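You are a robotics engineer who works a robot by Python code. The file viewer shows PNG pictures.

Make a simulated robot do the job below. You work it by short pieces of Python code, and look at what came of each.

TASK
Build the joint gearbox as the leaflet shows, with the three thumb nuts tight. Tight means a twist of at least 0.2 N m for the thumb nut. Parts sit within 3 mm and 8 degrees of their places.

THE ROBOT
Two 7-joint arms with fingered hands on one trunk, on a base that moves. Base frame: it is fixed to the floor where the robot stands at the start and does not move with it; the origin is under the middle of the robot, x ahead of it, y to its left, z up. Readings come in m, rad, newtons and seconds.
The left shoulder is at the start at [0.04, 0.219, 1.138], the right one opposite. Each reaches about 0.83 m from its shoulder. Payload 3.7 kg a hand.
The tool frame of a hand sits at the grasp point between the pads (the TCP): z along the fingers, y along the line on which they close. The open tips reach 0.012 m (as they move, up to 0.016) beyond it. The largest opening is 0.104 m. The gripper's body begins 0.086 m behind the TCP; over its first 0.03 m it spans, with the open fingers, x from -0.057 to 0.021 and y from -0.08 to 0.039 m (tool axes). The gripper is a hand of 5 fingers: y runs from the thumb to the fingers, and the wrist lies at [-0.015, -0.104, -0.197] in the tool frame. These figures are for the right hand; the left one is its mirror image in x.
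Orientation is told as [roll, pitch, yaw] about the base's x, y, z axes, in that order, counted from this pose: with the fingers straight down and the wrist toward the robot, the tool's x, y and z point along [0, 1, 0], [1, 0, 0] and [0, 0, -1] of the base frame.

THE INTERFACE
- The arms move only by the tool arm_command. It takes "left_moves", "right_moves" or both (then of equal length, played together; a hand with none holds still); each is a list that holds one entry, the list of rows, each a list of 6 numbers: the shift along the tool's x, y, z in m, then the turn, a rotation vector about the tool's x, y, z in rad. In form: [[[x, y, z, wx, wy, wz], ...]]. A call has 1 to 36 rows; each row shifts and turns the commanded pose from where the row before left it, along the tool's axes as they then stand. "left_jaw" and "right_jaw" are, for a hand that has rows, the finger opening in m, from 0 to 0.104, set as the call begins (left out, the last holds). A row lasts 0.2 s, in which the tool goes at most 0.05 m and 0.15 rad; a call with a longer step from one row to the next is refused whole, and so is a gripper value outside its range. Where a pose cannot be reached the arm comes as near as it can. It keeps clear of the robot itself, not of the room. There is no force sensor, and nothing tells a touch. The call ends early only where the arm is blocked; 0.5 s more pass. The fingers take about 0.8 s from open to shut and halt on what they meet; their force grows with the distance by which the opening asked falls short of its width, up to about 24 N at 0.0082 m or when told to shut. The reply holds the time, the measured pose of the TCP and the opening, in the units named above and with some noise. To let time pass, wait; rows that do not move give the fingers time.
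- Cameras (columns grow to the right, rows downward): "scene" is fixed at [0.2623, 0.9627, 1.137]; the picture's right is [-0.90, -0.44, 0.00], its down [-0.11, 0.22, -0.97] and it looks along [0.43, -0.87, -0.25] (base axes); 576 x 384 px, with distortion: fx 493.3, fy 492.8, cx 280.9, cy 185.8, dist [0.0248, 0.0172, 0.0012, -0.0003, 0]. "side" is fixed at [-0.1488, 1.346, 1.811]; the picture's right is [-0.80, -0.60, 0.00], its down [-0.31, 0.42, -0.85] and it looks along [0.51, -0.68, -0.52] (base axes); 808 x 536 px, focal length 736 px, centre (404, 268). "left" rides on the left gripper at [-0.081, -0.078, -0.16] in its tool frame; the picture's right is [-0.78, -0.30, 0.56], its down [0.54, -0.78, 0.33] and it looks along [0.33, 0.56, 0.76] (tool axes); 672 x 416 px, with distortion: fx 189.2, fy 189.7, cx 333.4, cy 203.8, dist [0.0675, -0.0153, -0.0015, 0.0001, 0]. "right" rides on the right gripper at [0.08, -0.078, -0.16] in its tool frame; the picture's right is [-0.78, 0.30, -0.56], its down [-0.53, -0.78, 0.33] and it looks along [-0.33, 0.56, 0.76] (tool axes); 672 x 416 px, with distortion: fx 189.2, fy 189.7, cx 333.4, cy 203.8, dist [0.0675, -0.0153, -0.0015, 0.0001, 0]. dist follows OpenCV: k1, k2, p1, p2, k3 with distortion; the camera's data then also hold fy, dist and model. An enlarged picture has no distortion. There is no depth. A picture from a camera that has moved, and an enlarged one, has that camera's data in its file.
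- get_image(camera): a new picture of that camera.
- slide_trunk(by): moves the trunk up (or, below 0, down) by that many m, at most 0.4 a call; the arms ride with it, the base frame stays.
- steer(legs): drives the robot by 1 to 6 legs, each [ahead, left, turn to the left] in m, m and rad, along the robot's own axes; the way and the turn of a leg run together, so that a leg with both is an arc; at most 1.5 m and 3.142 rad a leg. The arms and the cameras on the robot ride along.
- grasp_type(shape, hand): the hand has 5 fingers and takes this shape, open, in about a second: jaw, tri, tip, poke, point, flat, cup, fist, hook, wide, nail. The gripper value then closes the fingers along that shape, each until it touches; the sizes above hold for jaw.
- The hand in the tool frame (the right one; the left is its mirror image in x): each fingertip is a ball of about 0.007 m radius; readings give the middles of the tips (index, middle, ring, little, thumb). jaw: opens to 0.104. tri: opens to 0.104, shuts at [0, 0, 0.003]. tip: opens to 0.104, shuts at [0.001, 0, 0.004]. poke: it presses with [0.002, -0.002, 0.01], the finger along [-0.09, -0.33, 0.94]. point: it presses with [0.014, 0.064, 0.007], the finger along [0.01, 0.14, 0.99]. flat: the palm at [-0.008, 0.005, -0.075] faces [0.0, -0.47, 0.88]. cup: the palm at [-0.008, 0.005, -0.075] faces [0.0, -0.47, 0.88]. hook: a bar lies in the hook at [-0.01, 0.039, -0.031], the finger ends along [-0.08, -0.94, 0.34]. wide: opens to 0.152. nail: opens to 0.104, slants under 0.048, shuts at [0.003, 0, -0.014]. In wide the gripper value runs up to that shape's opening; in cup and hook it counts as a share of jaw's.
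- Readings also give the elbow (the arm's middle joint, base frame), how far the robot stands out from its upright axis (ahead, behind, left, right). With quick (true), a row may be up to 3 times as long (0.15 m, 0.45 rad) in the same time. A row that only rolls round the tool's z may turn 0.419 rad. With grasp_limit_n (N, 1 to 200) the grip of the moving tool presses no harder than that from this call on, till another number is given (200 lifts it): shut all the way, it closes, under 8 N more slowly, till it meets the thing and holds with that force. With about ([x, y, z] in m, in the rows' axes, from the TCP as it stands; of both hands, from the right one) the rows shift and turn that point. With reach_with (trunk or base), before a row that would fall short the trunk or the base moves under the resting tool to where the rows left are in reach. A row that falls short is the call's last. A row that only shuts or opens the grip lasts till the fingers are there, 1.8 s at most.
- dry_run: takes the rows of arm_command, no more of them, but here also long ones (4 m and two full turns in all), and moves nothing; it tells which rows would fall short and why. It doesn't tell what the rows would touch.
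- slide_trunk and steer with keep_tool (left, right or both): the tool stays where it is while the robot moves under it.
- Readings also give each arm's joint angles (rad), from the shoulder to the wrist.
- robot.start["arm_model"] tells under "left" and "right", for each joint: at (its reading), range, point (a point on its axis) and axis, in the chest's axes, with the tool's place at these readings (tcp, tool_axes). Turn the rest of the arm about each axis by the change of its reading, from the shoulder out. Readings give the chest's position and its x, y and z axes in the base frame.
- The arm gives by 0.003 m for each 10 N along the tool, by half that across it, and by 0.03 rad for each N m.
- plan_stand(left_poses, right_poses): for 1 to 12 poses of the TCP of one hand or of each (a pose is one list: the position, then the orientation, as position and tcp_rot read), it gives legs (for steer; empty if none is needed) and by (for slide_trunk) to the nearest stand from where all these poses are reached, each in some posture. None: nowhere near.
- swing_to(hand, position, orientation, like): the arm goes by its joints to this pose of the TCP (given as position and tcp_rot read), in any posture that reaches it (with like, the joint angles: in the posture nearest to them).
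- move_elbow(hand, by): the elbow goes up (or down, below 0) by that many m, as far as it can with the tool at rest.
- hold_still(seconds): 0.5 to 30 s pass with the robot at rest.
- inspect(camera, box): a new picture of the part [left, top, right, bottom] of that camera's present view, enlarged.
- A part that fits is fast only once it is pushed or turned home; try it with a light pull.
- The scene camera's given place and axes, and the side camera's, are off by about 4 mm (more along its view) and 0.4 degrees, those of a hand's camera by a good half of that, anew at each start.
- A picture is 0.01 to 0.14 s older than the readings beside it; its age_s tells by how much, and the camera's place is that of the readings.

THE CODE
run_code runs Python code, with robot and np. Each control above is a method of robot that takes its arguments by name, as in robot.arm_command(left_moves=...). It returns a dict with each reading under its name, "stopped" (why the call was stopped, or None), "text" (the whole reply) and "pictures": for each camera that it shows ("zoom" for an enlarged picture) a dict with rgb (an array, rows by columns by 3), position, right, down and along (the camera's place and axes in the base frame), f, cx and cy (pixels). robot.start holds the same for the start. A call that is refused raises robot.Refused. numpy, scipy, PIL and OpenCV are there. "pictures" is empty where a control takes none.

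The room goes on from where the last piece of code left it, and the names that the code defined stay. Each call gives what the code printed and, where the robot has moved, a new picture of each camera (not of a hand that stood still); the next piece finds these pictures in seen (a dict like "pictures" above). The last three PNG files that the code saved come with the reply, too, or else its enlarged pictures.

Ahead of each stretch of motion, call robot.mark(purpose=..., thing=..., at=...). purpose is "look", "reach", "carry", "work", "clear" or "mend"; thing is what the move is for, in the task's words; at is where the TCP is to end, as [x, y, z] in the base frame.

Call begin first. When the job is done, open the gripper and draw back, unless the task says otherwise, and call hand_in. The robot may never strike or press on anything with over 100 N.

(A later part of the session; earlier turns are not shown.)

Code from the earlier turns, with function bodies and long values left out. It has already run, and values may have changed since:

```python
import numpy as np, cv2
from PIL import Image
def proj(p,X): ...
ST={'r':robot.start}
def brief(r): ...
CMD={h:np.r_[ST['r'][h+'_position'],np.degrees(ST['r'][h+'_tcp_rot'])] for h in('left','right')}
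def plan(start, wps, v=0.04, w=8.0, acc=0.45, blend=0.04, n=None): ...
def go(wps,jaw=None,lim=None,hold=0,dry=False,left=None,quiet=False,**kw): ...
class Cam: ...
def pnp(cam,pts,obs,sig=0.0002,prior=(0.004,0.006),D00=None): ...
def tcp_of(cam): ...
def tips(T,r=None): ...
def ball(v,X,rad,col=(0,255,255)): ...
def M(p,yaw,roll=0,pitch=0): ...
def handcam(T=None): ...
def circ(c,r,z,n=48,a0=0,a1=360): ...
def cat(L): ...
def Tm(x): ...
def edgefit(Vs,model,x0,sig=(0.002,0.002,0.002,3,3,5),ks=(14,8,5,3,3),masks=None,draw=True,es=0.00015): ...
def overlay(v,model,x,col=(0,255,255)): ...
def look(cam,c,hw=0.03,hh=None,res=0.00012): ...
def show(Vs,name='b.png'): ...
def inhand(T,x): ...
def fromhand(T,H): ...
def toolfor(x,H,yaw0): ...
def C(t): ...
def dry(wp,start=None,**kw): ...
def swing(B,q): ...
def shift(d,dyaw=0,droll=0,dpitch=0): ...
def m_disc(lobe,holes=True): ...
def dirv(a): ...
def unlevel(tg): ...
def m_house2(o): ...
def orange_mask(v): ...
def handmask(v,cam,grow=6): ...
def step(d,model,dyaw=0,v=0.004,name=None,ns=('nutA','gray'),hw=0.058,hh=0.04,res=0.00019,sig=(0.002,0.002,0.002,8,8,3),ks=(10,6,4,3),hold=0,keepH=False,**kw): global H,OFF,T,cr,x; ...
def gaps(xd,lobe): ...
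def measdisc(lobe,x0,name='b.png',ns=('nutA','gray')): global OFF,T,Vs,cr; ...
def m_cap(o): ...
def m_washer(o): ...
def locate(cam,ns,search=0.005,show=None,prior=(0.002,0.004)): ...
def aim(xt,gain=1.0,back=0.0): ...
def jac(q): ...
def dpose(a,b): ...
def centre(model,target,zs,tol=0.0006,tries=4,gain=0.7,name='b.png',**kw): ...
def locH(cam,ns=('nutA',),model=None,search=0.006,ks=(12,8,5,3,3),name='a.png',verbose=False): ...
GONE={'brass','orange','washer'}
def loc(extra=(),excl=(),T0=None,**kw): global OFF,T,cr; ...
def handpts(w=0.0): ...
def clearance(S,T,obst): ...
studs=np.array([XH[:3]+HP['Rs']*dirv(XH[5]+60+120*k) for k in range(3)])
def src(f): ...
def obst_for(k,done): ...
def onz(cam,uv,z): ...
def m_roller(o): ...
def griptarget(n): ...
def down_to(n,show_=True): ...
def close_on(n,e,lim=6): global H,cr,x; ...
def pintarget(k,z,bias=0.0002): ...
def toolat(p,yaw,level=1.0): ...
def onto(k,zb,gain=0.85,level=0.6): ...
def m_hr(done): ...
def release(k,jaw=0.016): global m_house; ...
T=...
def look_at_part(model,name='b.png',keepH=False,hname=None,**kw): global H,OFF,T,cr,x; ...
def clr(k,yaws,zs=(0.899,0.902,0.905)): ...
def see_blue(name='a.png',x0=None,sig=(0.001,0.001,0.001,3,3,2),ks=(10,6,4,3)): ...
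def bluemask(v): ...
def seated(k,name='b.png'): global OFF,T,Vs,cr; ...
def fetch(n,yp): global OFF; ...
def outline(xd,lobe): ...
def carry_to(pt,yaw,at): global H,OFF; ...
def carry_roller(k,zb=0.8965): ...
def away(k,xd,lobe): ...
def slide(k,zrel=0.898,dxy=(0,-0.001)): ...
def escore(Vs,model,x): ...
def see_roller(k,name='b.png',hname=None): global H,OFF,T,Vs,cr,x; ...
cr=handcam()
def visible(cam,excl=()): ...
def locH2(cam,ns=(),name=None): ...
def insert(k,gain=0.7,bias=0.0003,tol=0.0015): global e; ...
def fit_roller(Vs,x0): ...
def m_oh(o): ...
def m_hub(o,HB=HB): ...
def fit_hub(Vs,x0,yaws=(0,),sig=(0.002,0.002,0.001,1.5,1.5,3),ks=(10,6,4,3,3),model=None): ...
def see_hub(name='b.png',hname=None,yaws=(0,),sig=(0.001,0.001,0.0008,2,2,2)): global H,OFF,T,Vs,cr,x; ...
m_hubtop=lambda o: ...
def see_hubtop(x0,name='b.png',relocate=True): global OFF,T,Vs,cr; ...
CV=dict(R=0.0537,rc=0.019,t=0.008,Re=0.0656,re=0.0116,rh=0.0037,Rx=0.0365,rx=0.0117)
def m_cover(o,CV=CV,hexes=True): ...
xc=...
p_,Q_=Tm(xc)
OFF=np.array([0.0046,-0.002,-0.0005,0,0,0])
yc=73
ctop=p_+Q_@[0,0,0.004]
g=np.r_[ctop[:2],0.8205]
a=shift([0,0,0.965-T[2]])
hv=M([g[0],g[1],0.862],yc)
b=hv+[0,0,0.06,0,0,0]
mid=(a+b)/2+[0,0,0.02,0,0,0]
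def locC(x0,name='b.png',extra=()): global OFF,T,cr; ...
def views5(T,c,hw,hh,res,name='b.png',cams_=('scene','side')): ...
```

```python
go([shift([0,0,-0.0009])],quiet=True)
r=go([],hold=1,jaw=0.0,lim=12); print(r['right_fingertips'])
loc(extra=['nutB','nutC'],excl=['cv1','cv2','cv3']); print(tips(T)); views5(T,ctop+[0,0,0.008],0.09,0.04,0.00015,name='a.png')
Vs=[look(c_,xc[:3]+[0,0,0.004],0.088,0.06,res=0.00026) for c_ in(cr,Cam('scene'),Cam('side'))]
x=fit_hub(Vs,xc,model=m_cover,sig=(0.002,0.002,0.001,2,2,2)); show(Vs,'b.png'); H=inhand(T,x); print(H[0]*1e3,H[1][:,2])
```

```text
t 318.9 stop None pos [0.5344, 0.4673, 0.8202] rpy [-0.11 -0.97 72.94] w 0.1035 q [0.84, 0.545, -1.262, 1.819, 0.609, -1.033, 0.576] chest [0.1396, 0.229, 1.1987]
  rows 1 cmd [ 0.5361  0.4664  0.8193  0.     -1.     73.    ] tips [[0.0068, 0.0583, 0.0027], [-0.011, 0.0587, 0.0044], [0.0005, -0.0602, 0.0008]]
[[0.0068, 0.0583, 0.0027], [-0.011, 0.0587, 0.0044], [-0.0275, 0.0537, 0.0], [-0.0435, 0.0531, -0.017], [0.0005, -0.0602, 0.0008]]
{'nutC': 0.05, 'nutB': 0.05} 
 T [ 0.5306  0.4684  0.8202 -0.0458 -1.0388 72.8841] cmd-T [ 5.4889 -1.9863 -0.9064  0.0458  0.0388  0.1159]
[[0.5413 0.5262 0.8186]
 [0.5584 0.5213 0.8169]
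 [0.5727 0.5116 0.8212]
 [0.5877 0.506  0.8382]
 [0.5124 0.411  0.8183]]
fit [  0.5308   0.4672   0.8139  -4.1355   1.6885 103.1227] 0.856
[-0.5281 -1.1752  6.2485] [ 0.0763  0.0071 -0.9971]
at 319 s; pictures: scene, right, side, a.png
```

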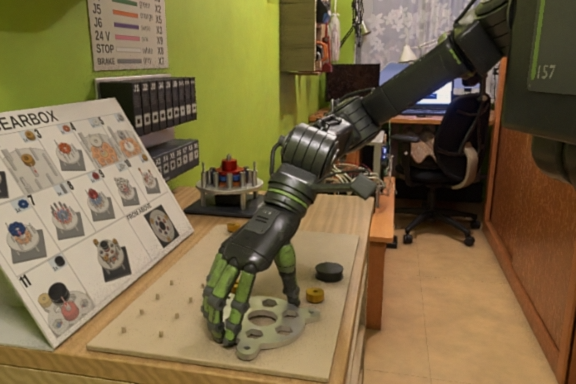

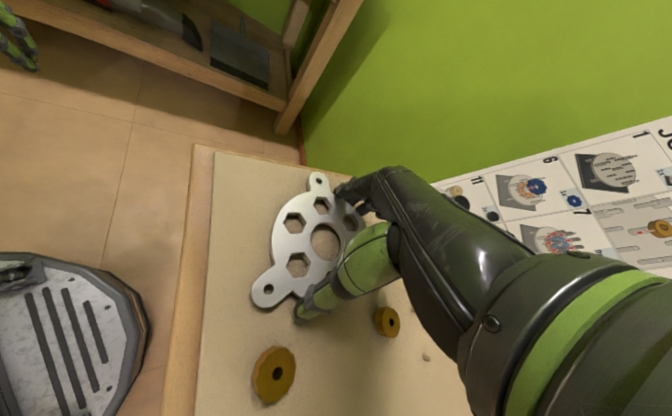

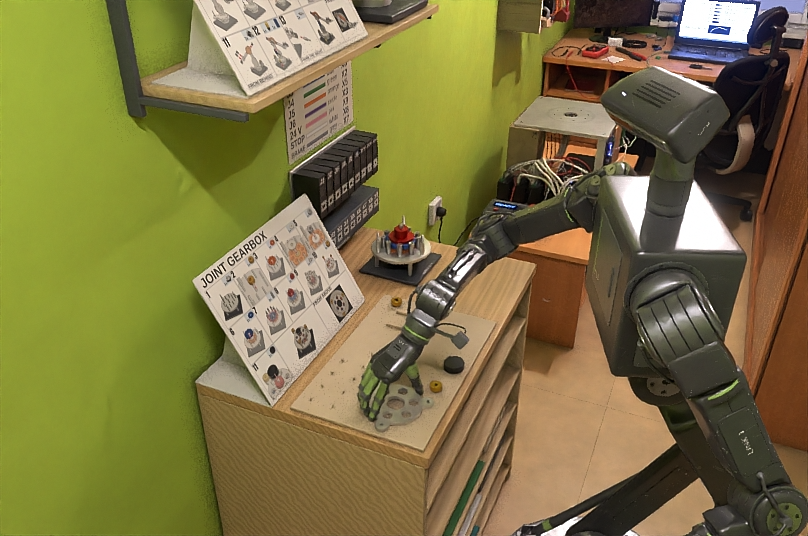

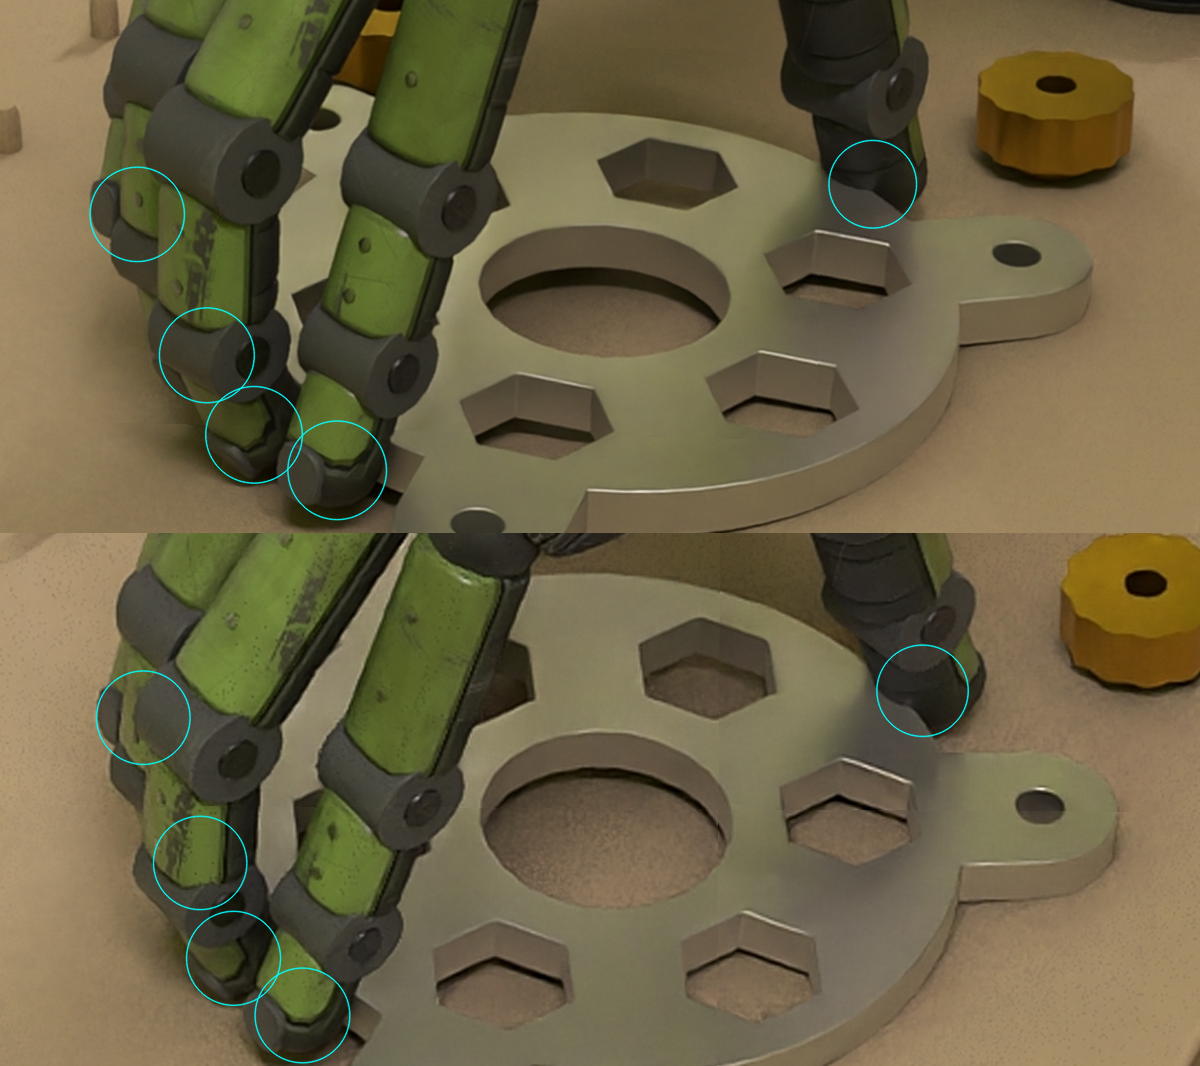

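```python
CT=np.array([0.8601,0.0135,0.894,0,0,61.95])
robot.mark(purpose='carry',thing='cover',at=[float(v) for v in toolfor(CT,H,32)[:3]])
go([shift([0,0,0.016])],v=0.008,hold=1,quiet=True)
for n_ in('cv1','cv2','cv3'): GONE.add(n_)
loc(extra=['nutB','nutC']); x0=fromhand(T,H)
Vs=[look(c_,x0[:3]+[0,0,0.004],0.088,0.06,res=0.00026) for c_ in(cr,Cam('scene'),Cam('side'))]
x=fit_hub(Vs,x0,model=m_cover,sig=(0.002,0.002,0.002,4,4,2)); show(Vs,'d.png'); H=inhand(T,x); print(H[0]*1e3,H[1][:,2],ST['r']['right_fingertips'])
```

```text
{'nutC': 0.04, 'nutB': 0.05} 
 T [ 0.5312  0.4675  0.8346  0.0147 -0.9786 72.8715] cmd-T [ 4.9082 -1.1156  0.6654 -0.0147 -0.0214  0.1285]
fit [  0.5324   0.4657   0.8262  -7.6999   4.557  102.9129] 0.939
[-1.6977 -1.5495  8.4135] [ 0.1557  0.018  -0.9876] [[0.0052, 0.0569, 0.0028], [-0.0119, 0.0572, 0.0038], [-0.0273, 0.0531, 0.0002], [-0.0435, 0.0531, -0.017], [0.0005, -0.0602, 0.0008]]
at 320 s; pictures: scene, right, side
```

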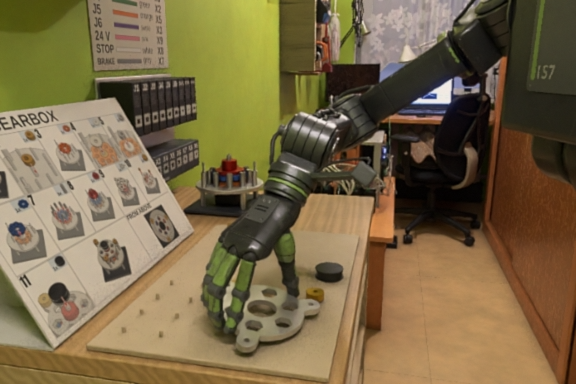

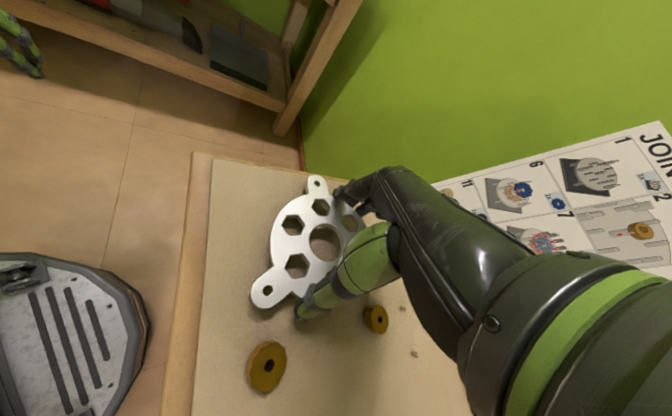

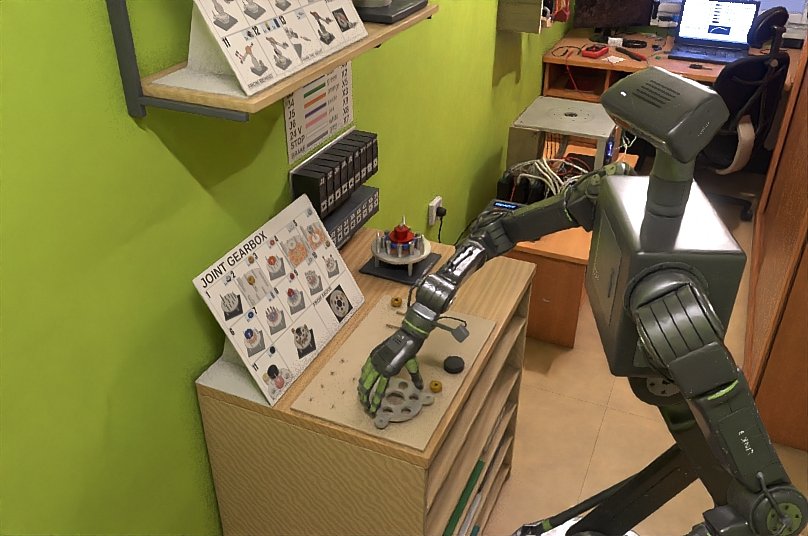

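```python
Vs=[look(c_,x[:3]+[0,0,0.008],0.088,0.045,res=0.00015) for c_ in(Cam('scene'),Cam('side'))]
for v in Vs: overlay(v,m_cover,x)
Image.fromarray(np.vstack([v['rgb'] for v in Vs])).save('a.png')
v=look(cr,x[:3]+[0,0,0.004],0.09,0.08,res=0.00018); overlay(v,m_cover,x); show([v],'b.png')
p1,Q1=Tm(x); print(((tips(T)-p1)@Q1*1e3).round(1))
```

```text
[[ 53.3 -24.5   7.7]
 [ 45.1 -39.1   4. ]
 [ 33.5 -50.6   5.1]
 [ 23.8 -66.6  19.6]
 [-50.1  30.7   6.8]]
at 320 s; pictures: a.png, b.png
```

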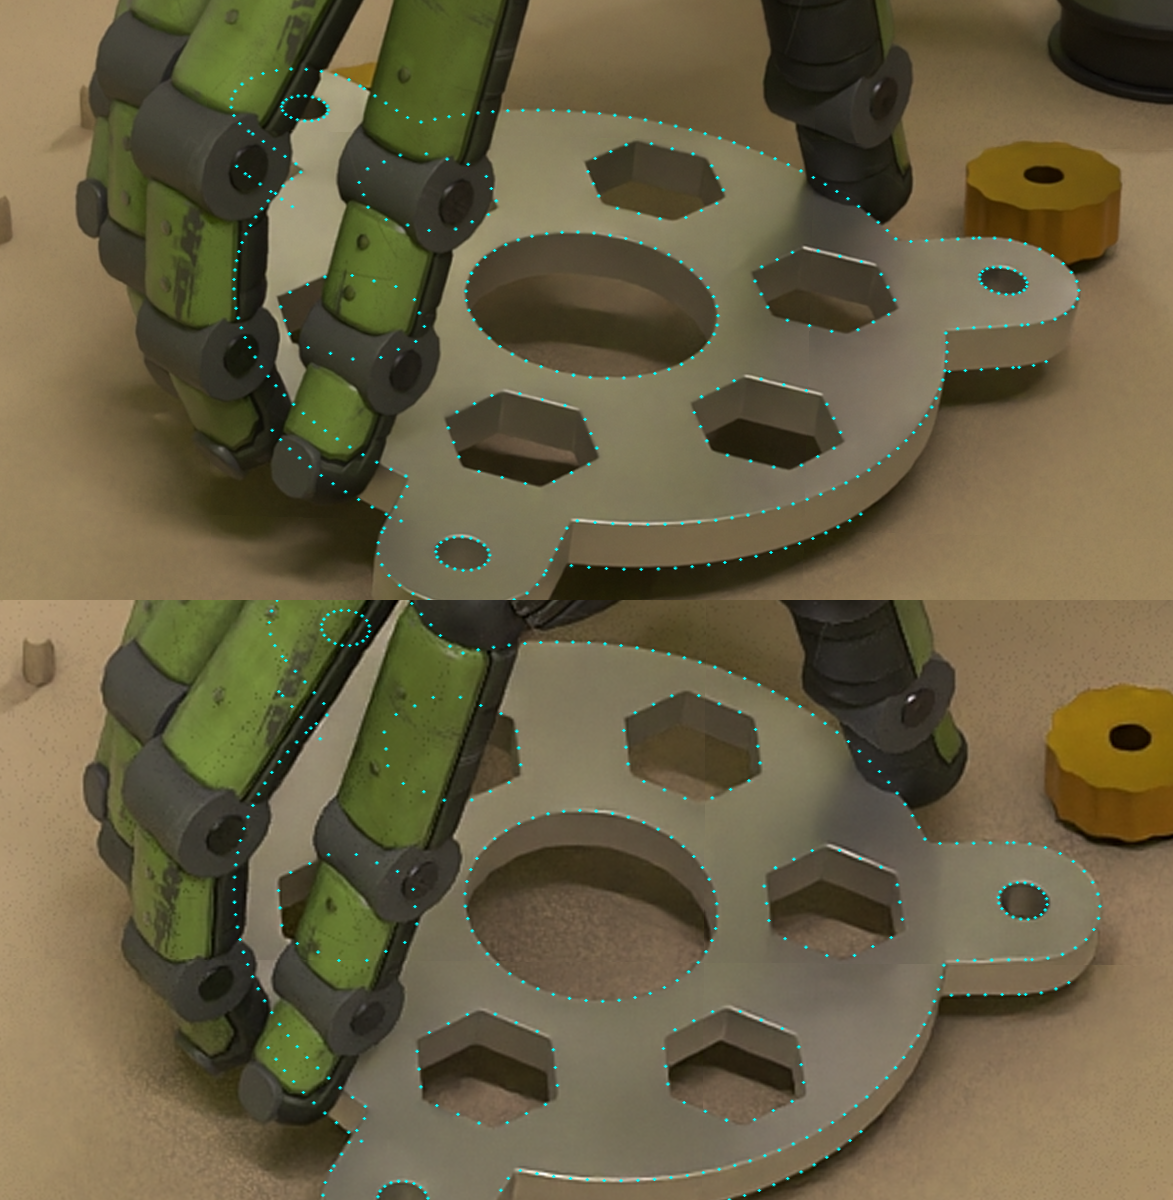

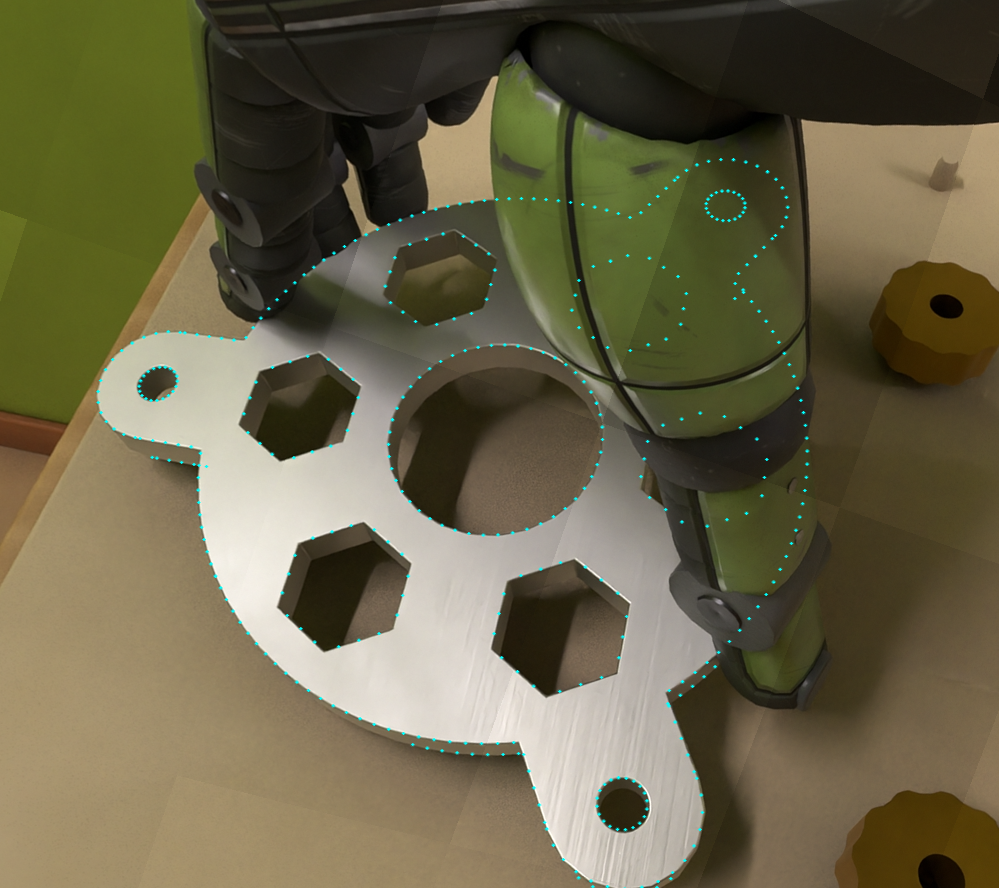

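```python
H0=(H[0].copy(),H[1].copy()); t0=ST['r']['t']
tg=toolfor(np.r_[x[:2],0.8245,0,0,x[5]],H,73); print(tg)
go([CMD['right']+(tg-T)],w=4,hold=2,quiet=True)
loc(extra=['nutB','nutC'],T0=tg); x0=fromhand(T,H)
Vs=[look(c_,x0[:3]+[0,0,0.004],0.088,0.06,res=0.00028) for c_ in(cr,Cam('scene'),Cam('side'))]
x=fit_hub(Vs,x0,model=m_cover,sig=(0.002,0.002,0.002,4,4,2)); show(Vs,'b.png'); H=inhand(T,x); print(ST['r']['t']-t0,H[0]*1e3,H[1][:,2],'was',H0[0]*1e3,H0[1][:,2])
```

```text
[ 0.5325  0.4671  0.8331  8.9563 -1.0286 72.4077]
{'nutC': 0.05, 'nutB': 0.04} 
 T [ 0.5333  0.4689  0.8334  8.9218 -1.1012 72.335 ] cmd-T [ 4.0923 -2.8598  0.3954  0.0197  0.0512  0.2013]
fit [  0.5333   0.4674   0.8254  -0.8247   1.0262 102.7488] 0.956
1.5 [-1.6582 -1.5349  7.7395] [ 0.1762  0.0274 -0.984 ] was [-1.6977 -1.5495  8.4135] [ 0.1557  0.018  -0.9876]
at 322 s; pictures: scene, right, side, b.png
```

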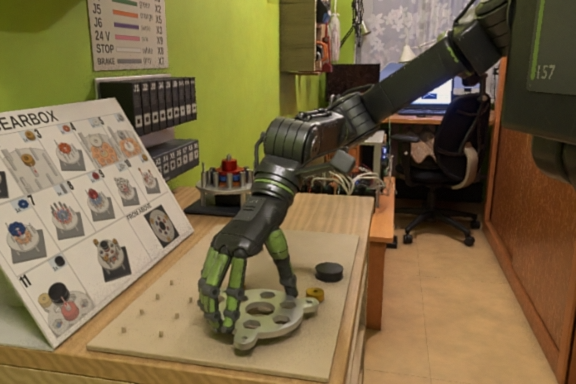

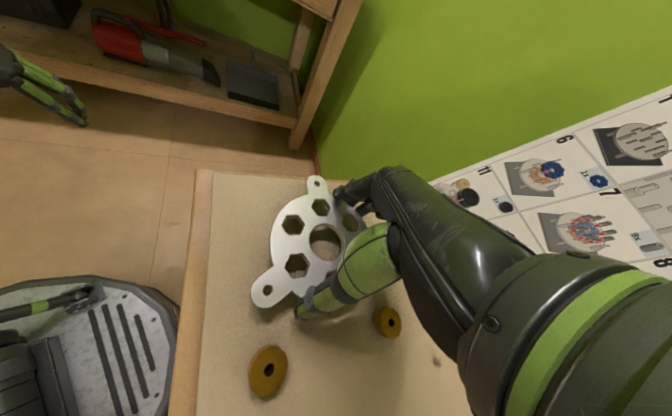

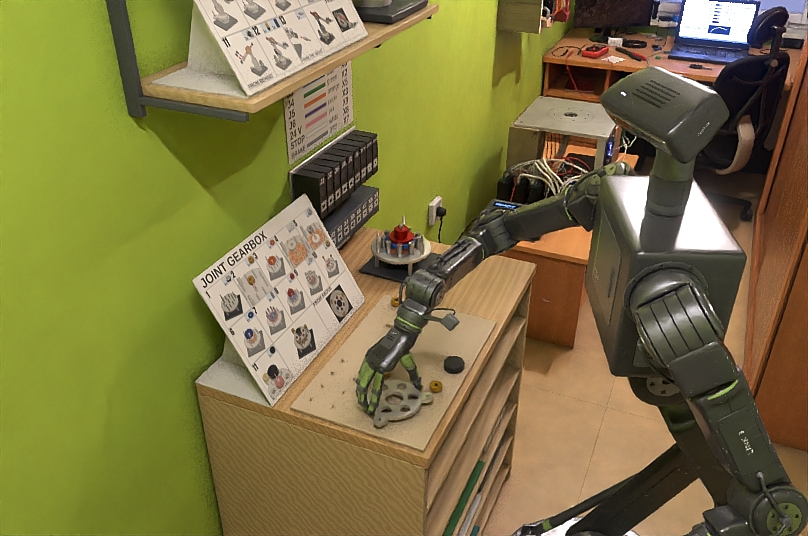

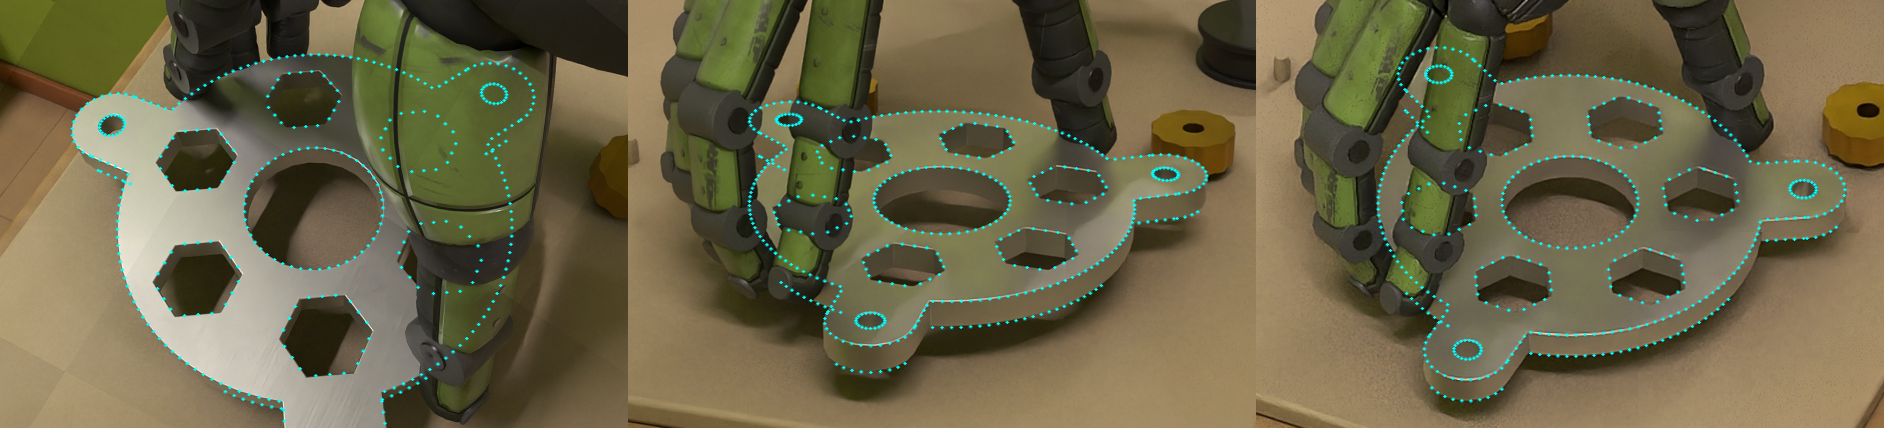

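```python
Tp=np.array([0.5312,0.4675,0.8346,0.0147,-0.9786,72.8715])
print(v['position'], cr.o)
def Hhand(v_,T_,H_):
    xx=edgefit([v_],m_cover,fromhand(T_,H_),sig=(0.002,0.002,0.003,3,3,2),ks=(6,4,3,3),draw=False,masks=[bright(v_)]); h=inhand(T_,xx); print(h[0]*1e3,h[1][:,2]); return h
def bright(v_):
    f=cv2.GaussianBlur(v_['raw'],(0,0),2).astype(float); m=((f.max(-1)<70)|((f[...,1]>f[...,0]*1.05)&(f[...,2]<f[...,1]*0.6))).astype(np.uint8); m=cv2.dilate(cv2.morphologyEx(m,cv2.MORPH_OPEN,np.ones((31,31),np.uint8)),np.ones((9,9),np.uint8)); H_,W_=m.shape
    return lambda q,X:m[np.clip(q[:,1].astype(int),0,H_-1),np.clip(q[:,0].astype(int),0,W_-1)]==0
h1=Hhand(v,Tp,H0); v2=look(cr,x[:3]+[0,0,0.004],0.09,0.08,res=0.00018); h2=Hhand(v2,T,H)
ft=np.array(ST['r']['right_fingertips']); print(((ft-h2[0])@h2[1]*1e3).round(1), ST['r']['right_gripper_width'])
Vs=[look(c_,x[:3]+[0,0,0.008],0.088,0.04,res=0.00015) for c_ in(Cam('scene'),Cam('side'))]
Image.fromarray(np.vstack([v_['rgb'] for v_ in Vs])).save('a.png')
```

```text
[0.4348 0.4166 0.9903] [0.4604 0.4107 0.9989]
[-1.6897 -1.534   8.4982] [ 0.1526  0.0143 -0.9882]
[-1.7676 -1.3326  8.2885] [ 0.1757  0.0203 -0.9842]
[[ 53.  -24.5   7.8]
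 [ 44.9 -39.    3.8]
 [ 33.3 -50.5   4.6]
 [ 23.4 -66.7  18.7]
 [-50.4  30.8   6.6]] 0.0972
at 322 s; pictures: a.png
```

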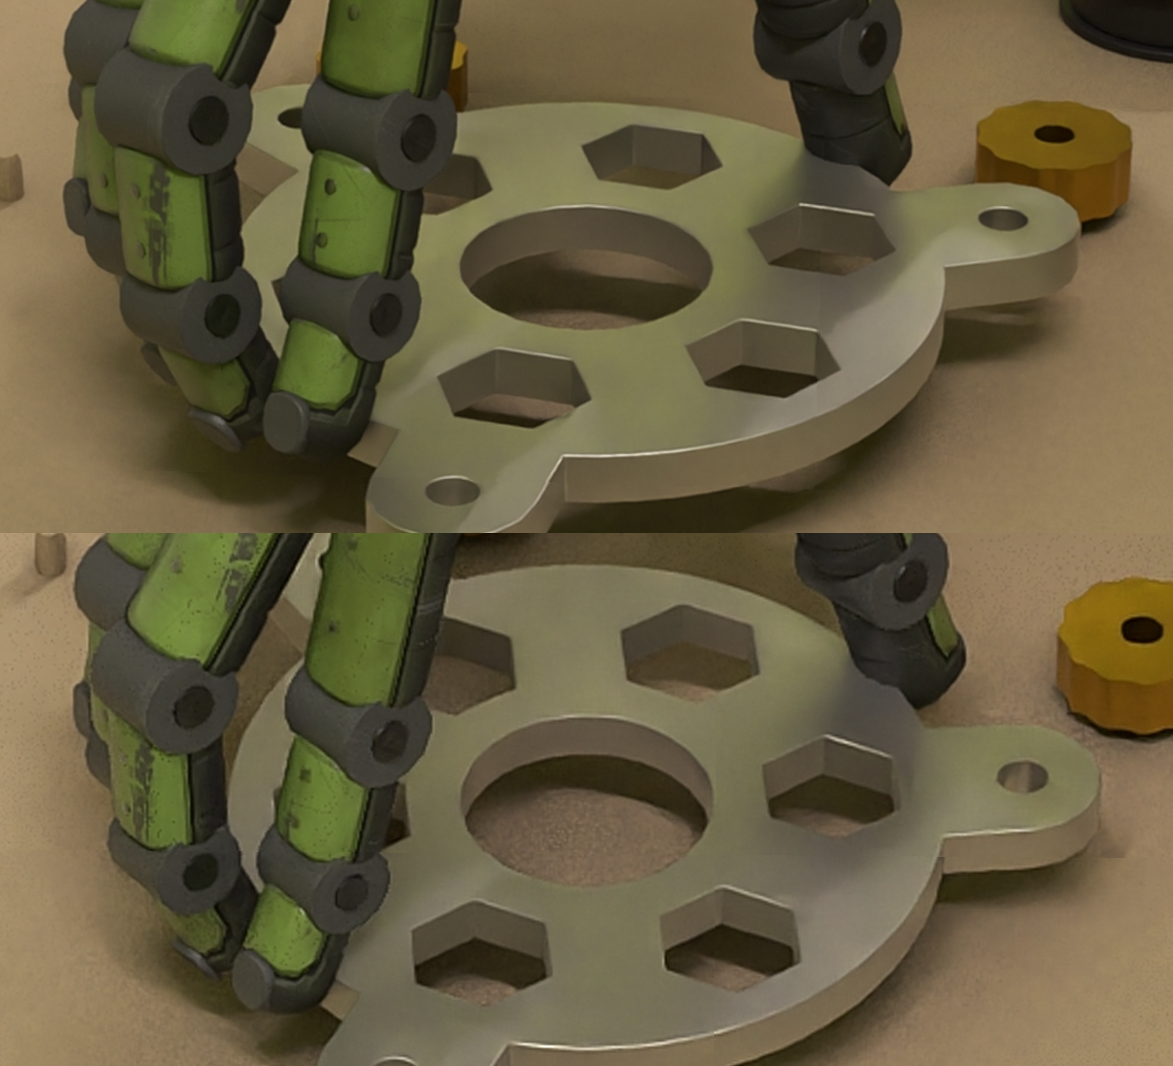

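```python
ST['r']=robot.hold_still(seconds=1.0); print(ST['r']['t'])
loc(extra=['nutB','nutC'],T0=T); v3=look(cr,x[:3]+[0,0,0.004],0.09,0.08,res=0.00018); h3=Hhand(v3,T,h2)
ft=np.array(ST['r']['right_fingertips']); print(((ft-h3[0])@h3[1]*1e3).round(1), ST['r']['right_gripper_width']); overlay(v3,m_cover,fromhand(T,h3)); show([v3],'a.png')
```

```text
322.6
{'nutC': 0.01, 'nutB': 0.01} 
 T [ 0.5333  0.469   0.8332  8.9241 -1.107  72.3094] cmd-T [ 4.0435 -2.9647  0.5954  0.0174  0.057   0.2269]
[-1.7422 -1.3813  8.2251] [ 0.1749  0.0212 -0.9844]
[[ 53.  -24.5   7.8]
 [ 44.9 -39.    3.8]
 [ 33.3 -50.5   4.6]
 [ 23.4 -66.7  18.7]
 [-50.3  30.8   6.5]] 0.0972
at 323 s; pictures: scene, side, a.png
```

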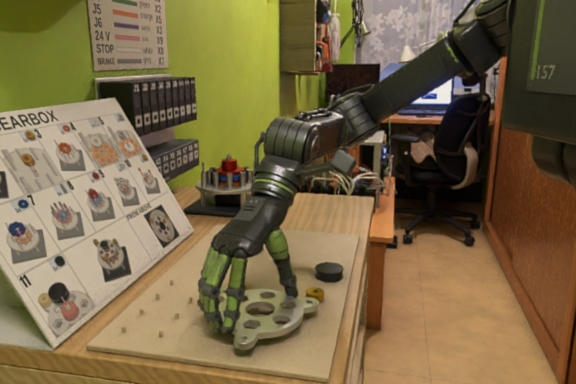

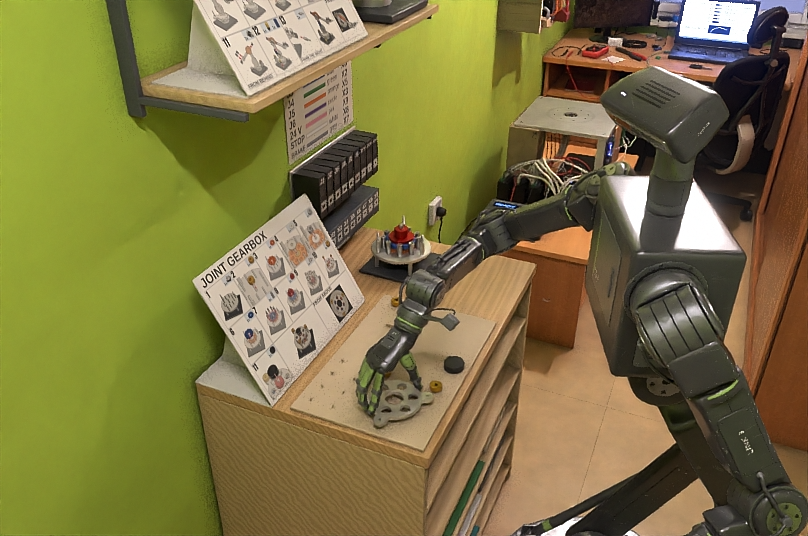

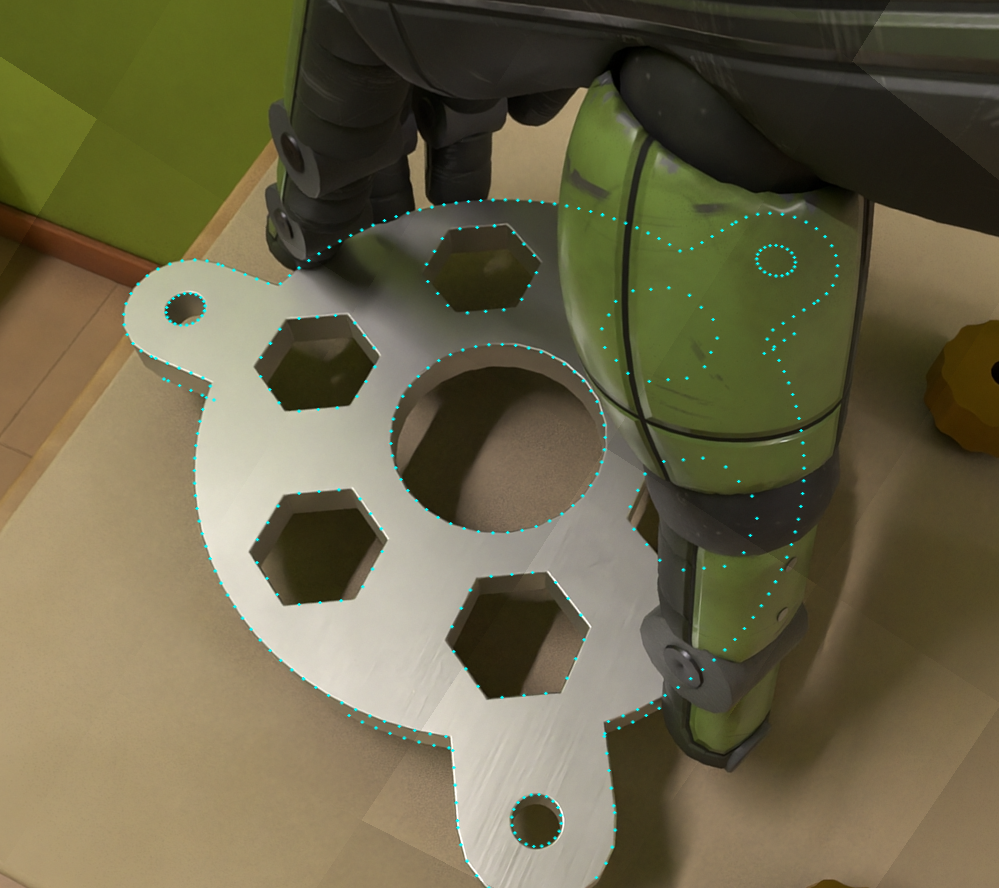

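```python
H=h3; OFF=np.array([0.005,-0.0025,0.0,0,0,0])
hv=C(toolfor(CT+[0,0,0.028,0,0,0],H,32)); print(hv)
a=C(toolfor(np.r_[x[0]+0.02,x[1]-0.02,0.90,0,0,100],H,73)); b=hv+[0,0,0.027,0,0,0]; mid=C(toolfor(np.r_[0.72,0.20,0.955,0,0,79],H,50))
wp=[(a,0.02),mid,b,(hv,0.01)]; kw=dict(v=0.032,acc=0.3,blend=[0.05,0.1,0.014])
print(dry(wp+[hv-[0,0,0.028,0,0,0]],v=0.045)); print(len(plan(CMD['right'],wp,**kw)))
```

```text
[ 0.866   0.0119  0.9304 10.0724 -1.2123 31.3853]
(19, 'every row is in reach')
24
at 323 s; pictures: scene, side
```

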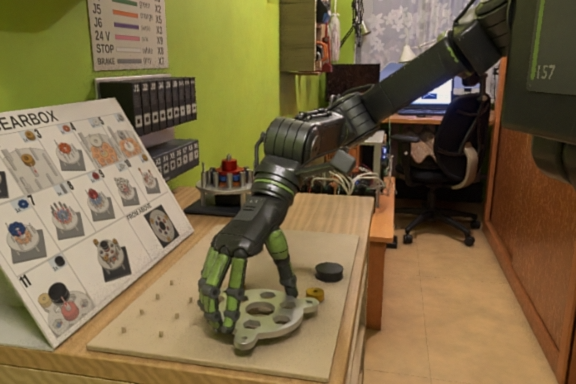

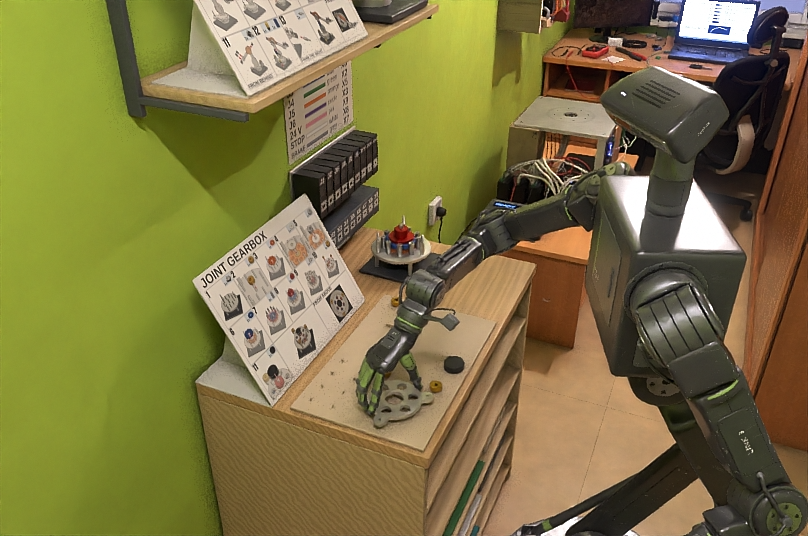

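```python
robot.mark(purpose='carry',thing='cover',at=[float(v) for v in toolfor(CT,H,32)[:3]])
go(wp,hold=2,**kw)
XCOV=None
def behind_cover(X,o,xc_,grow=0.003):
    p1,Q1=Tm(xc_); X=(X-p1)@Q1; o=(o-p1)@Q1; hid=np.zeros(len(X),bool)
    for z in(0,0.008):
        t=(z-X[:,2])/(o[2]-X[:,2]); Y=X+(o-X)*t[:,None]; ins=np.hypot(Y[:,0],Y[:,1])<CV['R']+grow
        for j in range(3):
            u=np.array([np.cos(j*2*np.pi/3),np.sin(j*2*np.pi/3)]); s=np.clip(Y[:,:2]@u,0,CV['Re']); ins|=np.linalg.norm(Y[:,:2]-s[:,None]*u,axis=1)<CV['re']+grow
        hid|=ins&(t>0)
    return hid
handmask1=handmask
def handmask(v,cam,grow=6):
    f0=handmask1(v,cam,grow)
    if XCOV is None: return f0
    return lambda q,X:f0(q,X)&~behind_cover(X,v['position'],XCOV)
def see_cover(name='b.png',hname=None,held=True):
    global cr,T,OFF,x,H,Vs,XCOV
    cr=handcam(); XCOV=fromhand(CMD['right']-OFF*[1,1,1,0,0,0],H) if held else x
    T=locH2(cr,[n for n in visible(cr) if n=='nutA'],name=hname); OFF=CMD['right']-T; x0=fromhand(T,H) if held else x
    Vs=[look(c_,x0[:3]+[0,0,0.0],0.086,hh_,res=0.00016) for c_,hh_ in((cr,0.08),(Cam('scene'),0.035),(Cam('side'),0.05))]
    x=fit_hub(Vs,x0,model=m_cover,sig=(0.0015,0.0015,0.001,2,2,1.5),ks=(8,5,3,3))
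    if held: H=inhand(T,x)
    for v in Vs:
        for s_ in studs:
            for q in proj(v,circ(s_,0.003,0.9135,16)[0]): cv2.circle(v['rgb'],(int(q[0]),int(q[1])),1,(255,0,255),-1)
    Image.fromarray(np.vstack([v['rgb'] for v in Vs[1:]])).save(name); Image.fromarray(Vs[0]['rgb']).save('c.png')
    p1,Q1=Tm(x); ears=np.array([p1+Q1@[CV['Re']*np.cos(j*2*np.pi/3),CV['Re']*np.sin(j*2*np.pi/3),0] for j in range(3)])
    print(' off',(x-CT)*[1e3,1e3,1e3,1,1,1],'H',H[0]*1e3,H[1][:,2]); print(' ears off',np.round((ears[:,:2]-np.array(studs)[:,:2])*1e3,2).tolist(),'z',ears[:,2])
see_cover(hname='a.png')
```

```text
t 329.0 stop None pos [0.863, 0.0121, 0.9307] rpy [ 9.8  -1.26 31.46] w 0.0465 q [0.723, 1.417, -0.834, 1.18, 1.883, -0.831, -0.344] chest [0.1412, 0.2276, 1.2015]
  rows 26 cmd [ 0.866   0.0119  0.9304 10.0724 -1.2123 31.3853] tips [[0.0056, 0.0542, 0.004], [-0.0114, 0.0118, 0.0034], [0.0001, -0.0258, 0.0029]]
T [ 0.8684  0.0167  0.931  10.3618 -1.6007 30.8229] cmd-T [-2.4 -4.8 -0.5 -0.3  0.4  0.6] res 1.13
Traceback (most recent call last):
  File "code167", line 30, in <module>
    see_cover(hname='a.png')
    ~~~~~~~~~^^^^^^^^^^^^^^^
  File "code167", line 20, in see_cover
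    T=locH2(cr,[n for n in visible(cr) if n=='nutA'],name=hname); OFF=CMD['right']-T; x0=fromhand(T,H) if held else x
  File "code129", line 12, in locH2
    T_=locH2_0(cam,ns,name); assert np.linalg.norm((CMD['right']-T_)[:3]-[0.005,-0.0015,-0.001])<0.008,'lost'; return T_
                                    ^^^^^^^^^^^^^^^^^^^^^^^^^^^^^^^^^^^^^^^^^^^^^^^^^^^^^^^^^^^^^^^^^^
AssertionError: lost
at 330 s; pictures: scene, right, side, a.png
```

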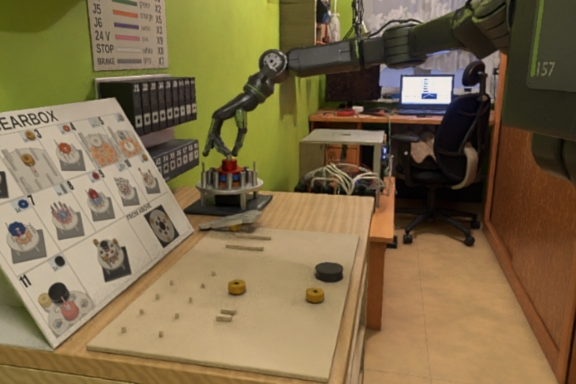

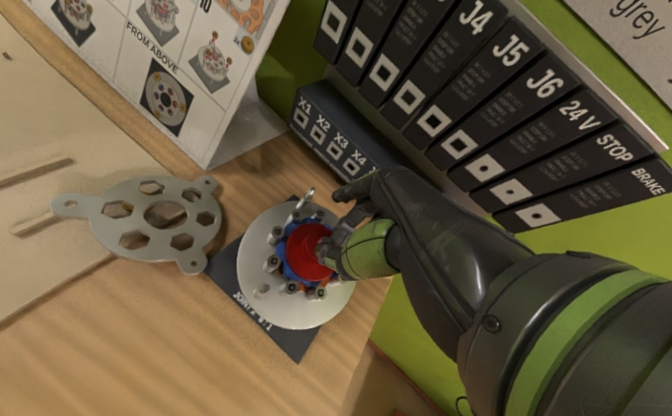

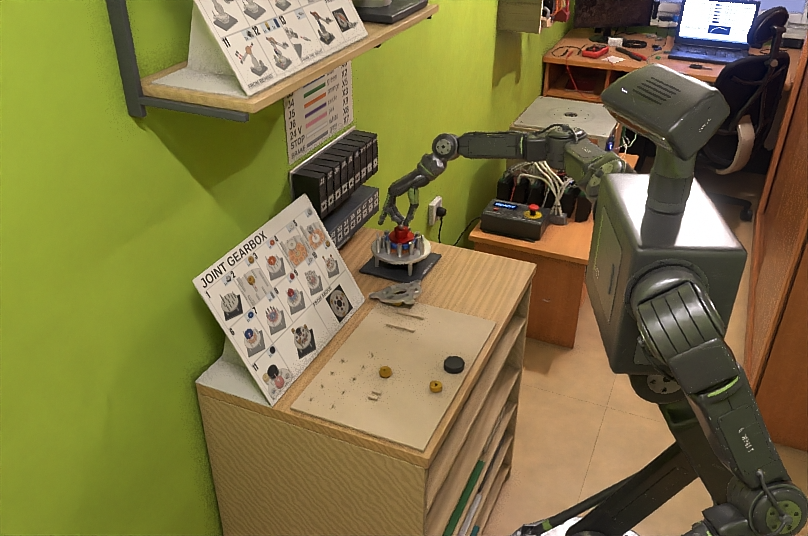

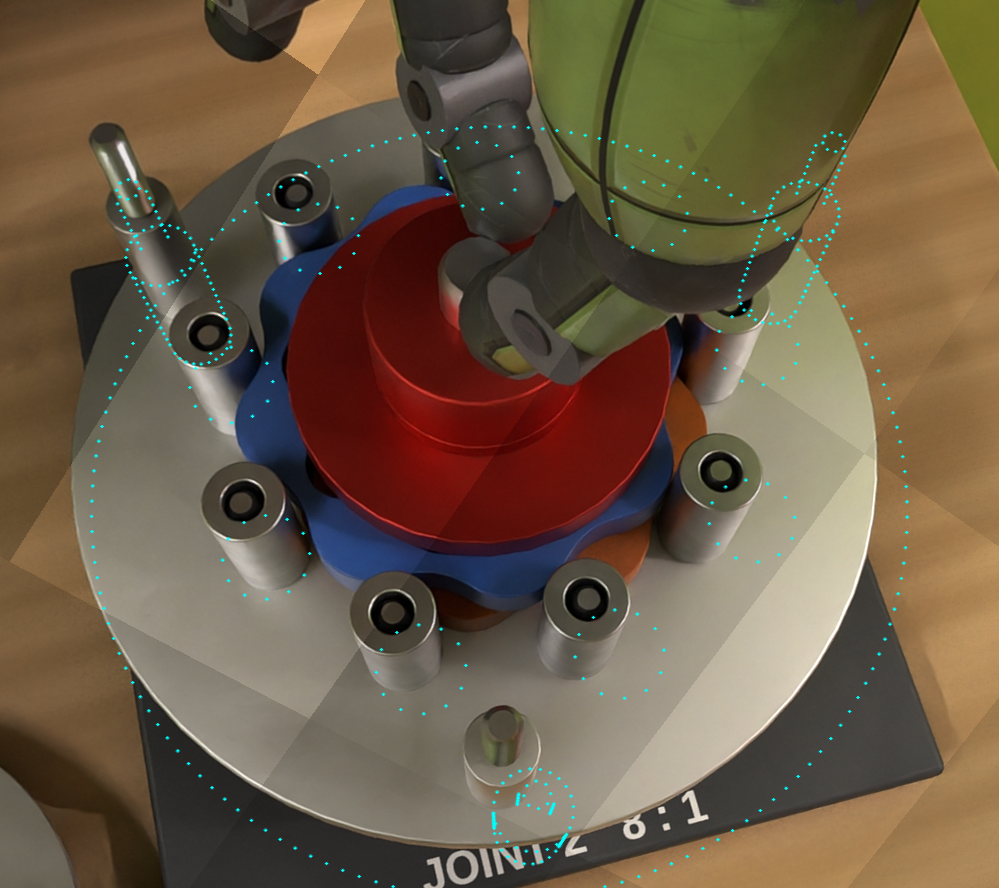

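```python
XCOV=None; OFF=np.array([0.005,-0.0025,0.0,0,0,0]); brief(ST['r']); print(ST['r']['right_fingertips'])
cr=handcam(); T=locH2(cr,[],name='c.png'); OFF=CMD['right']-T
cs=Cam('scene'); cd=Cam('side')
c0=np.array([0.765,0.14,0.82])
Vs=[look(c_,c0,0.1,0.045,res=0.00016) for c_ in(cs,cd)]; Image.fromarray(np.vstack([v_['rgb'] for v_ in Vs])).save('a.png')
im=cr.ortho(c0,0.11,0.0002); Image.fromarray(im).save('b.png')
```

```text
t 329.0 stop None pos [0.863, 0.0121, 0.9307] rpy [ 9.8  -1.26 31.46] w 0.0465 q [0.723, 1.417, -0.834, 1.18, 1.883, -0.831, -0.344] chest [0.1412, 0.2276, 1.2015]
[[0.0056, 0.0542, 0.004], [-0.0114, 0.0118, 0.0034], [-0.027, 0.0161, 0.0007], [-0.0433, 0.0429, -0.0118], [0.0001, -0.0258, 0.0029]]
T [ 0.8589  0.0129  0.9307  9.9324 -1.3528 31.3425] cmd-T [ 7.  -1.1 -0.3  0.1  0.1  0. ] res 0.07
at 330 s; pictures: c.png, a.png, b.png
```

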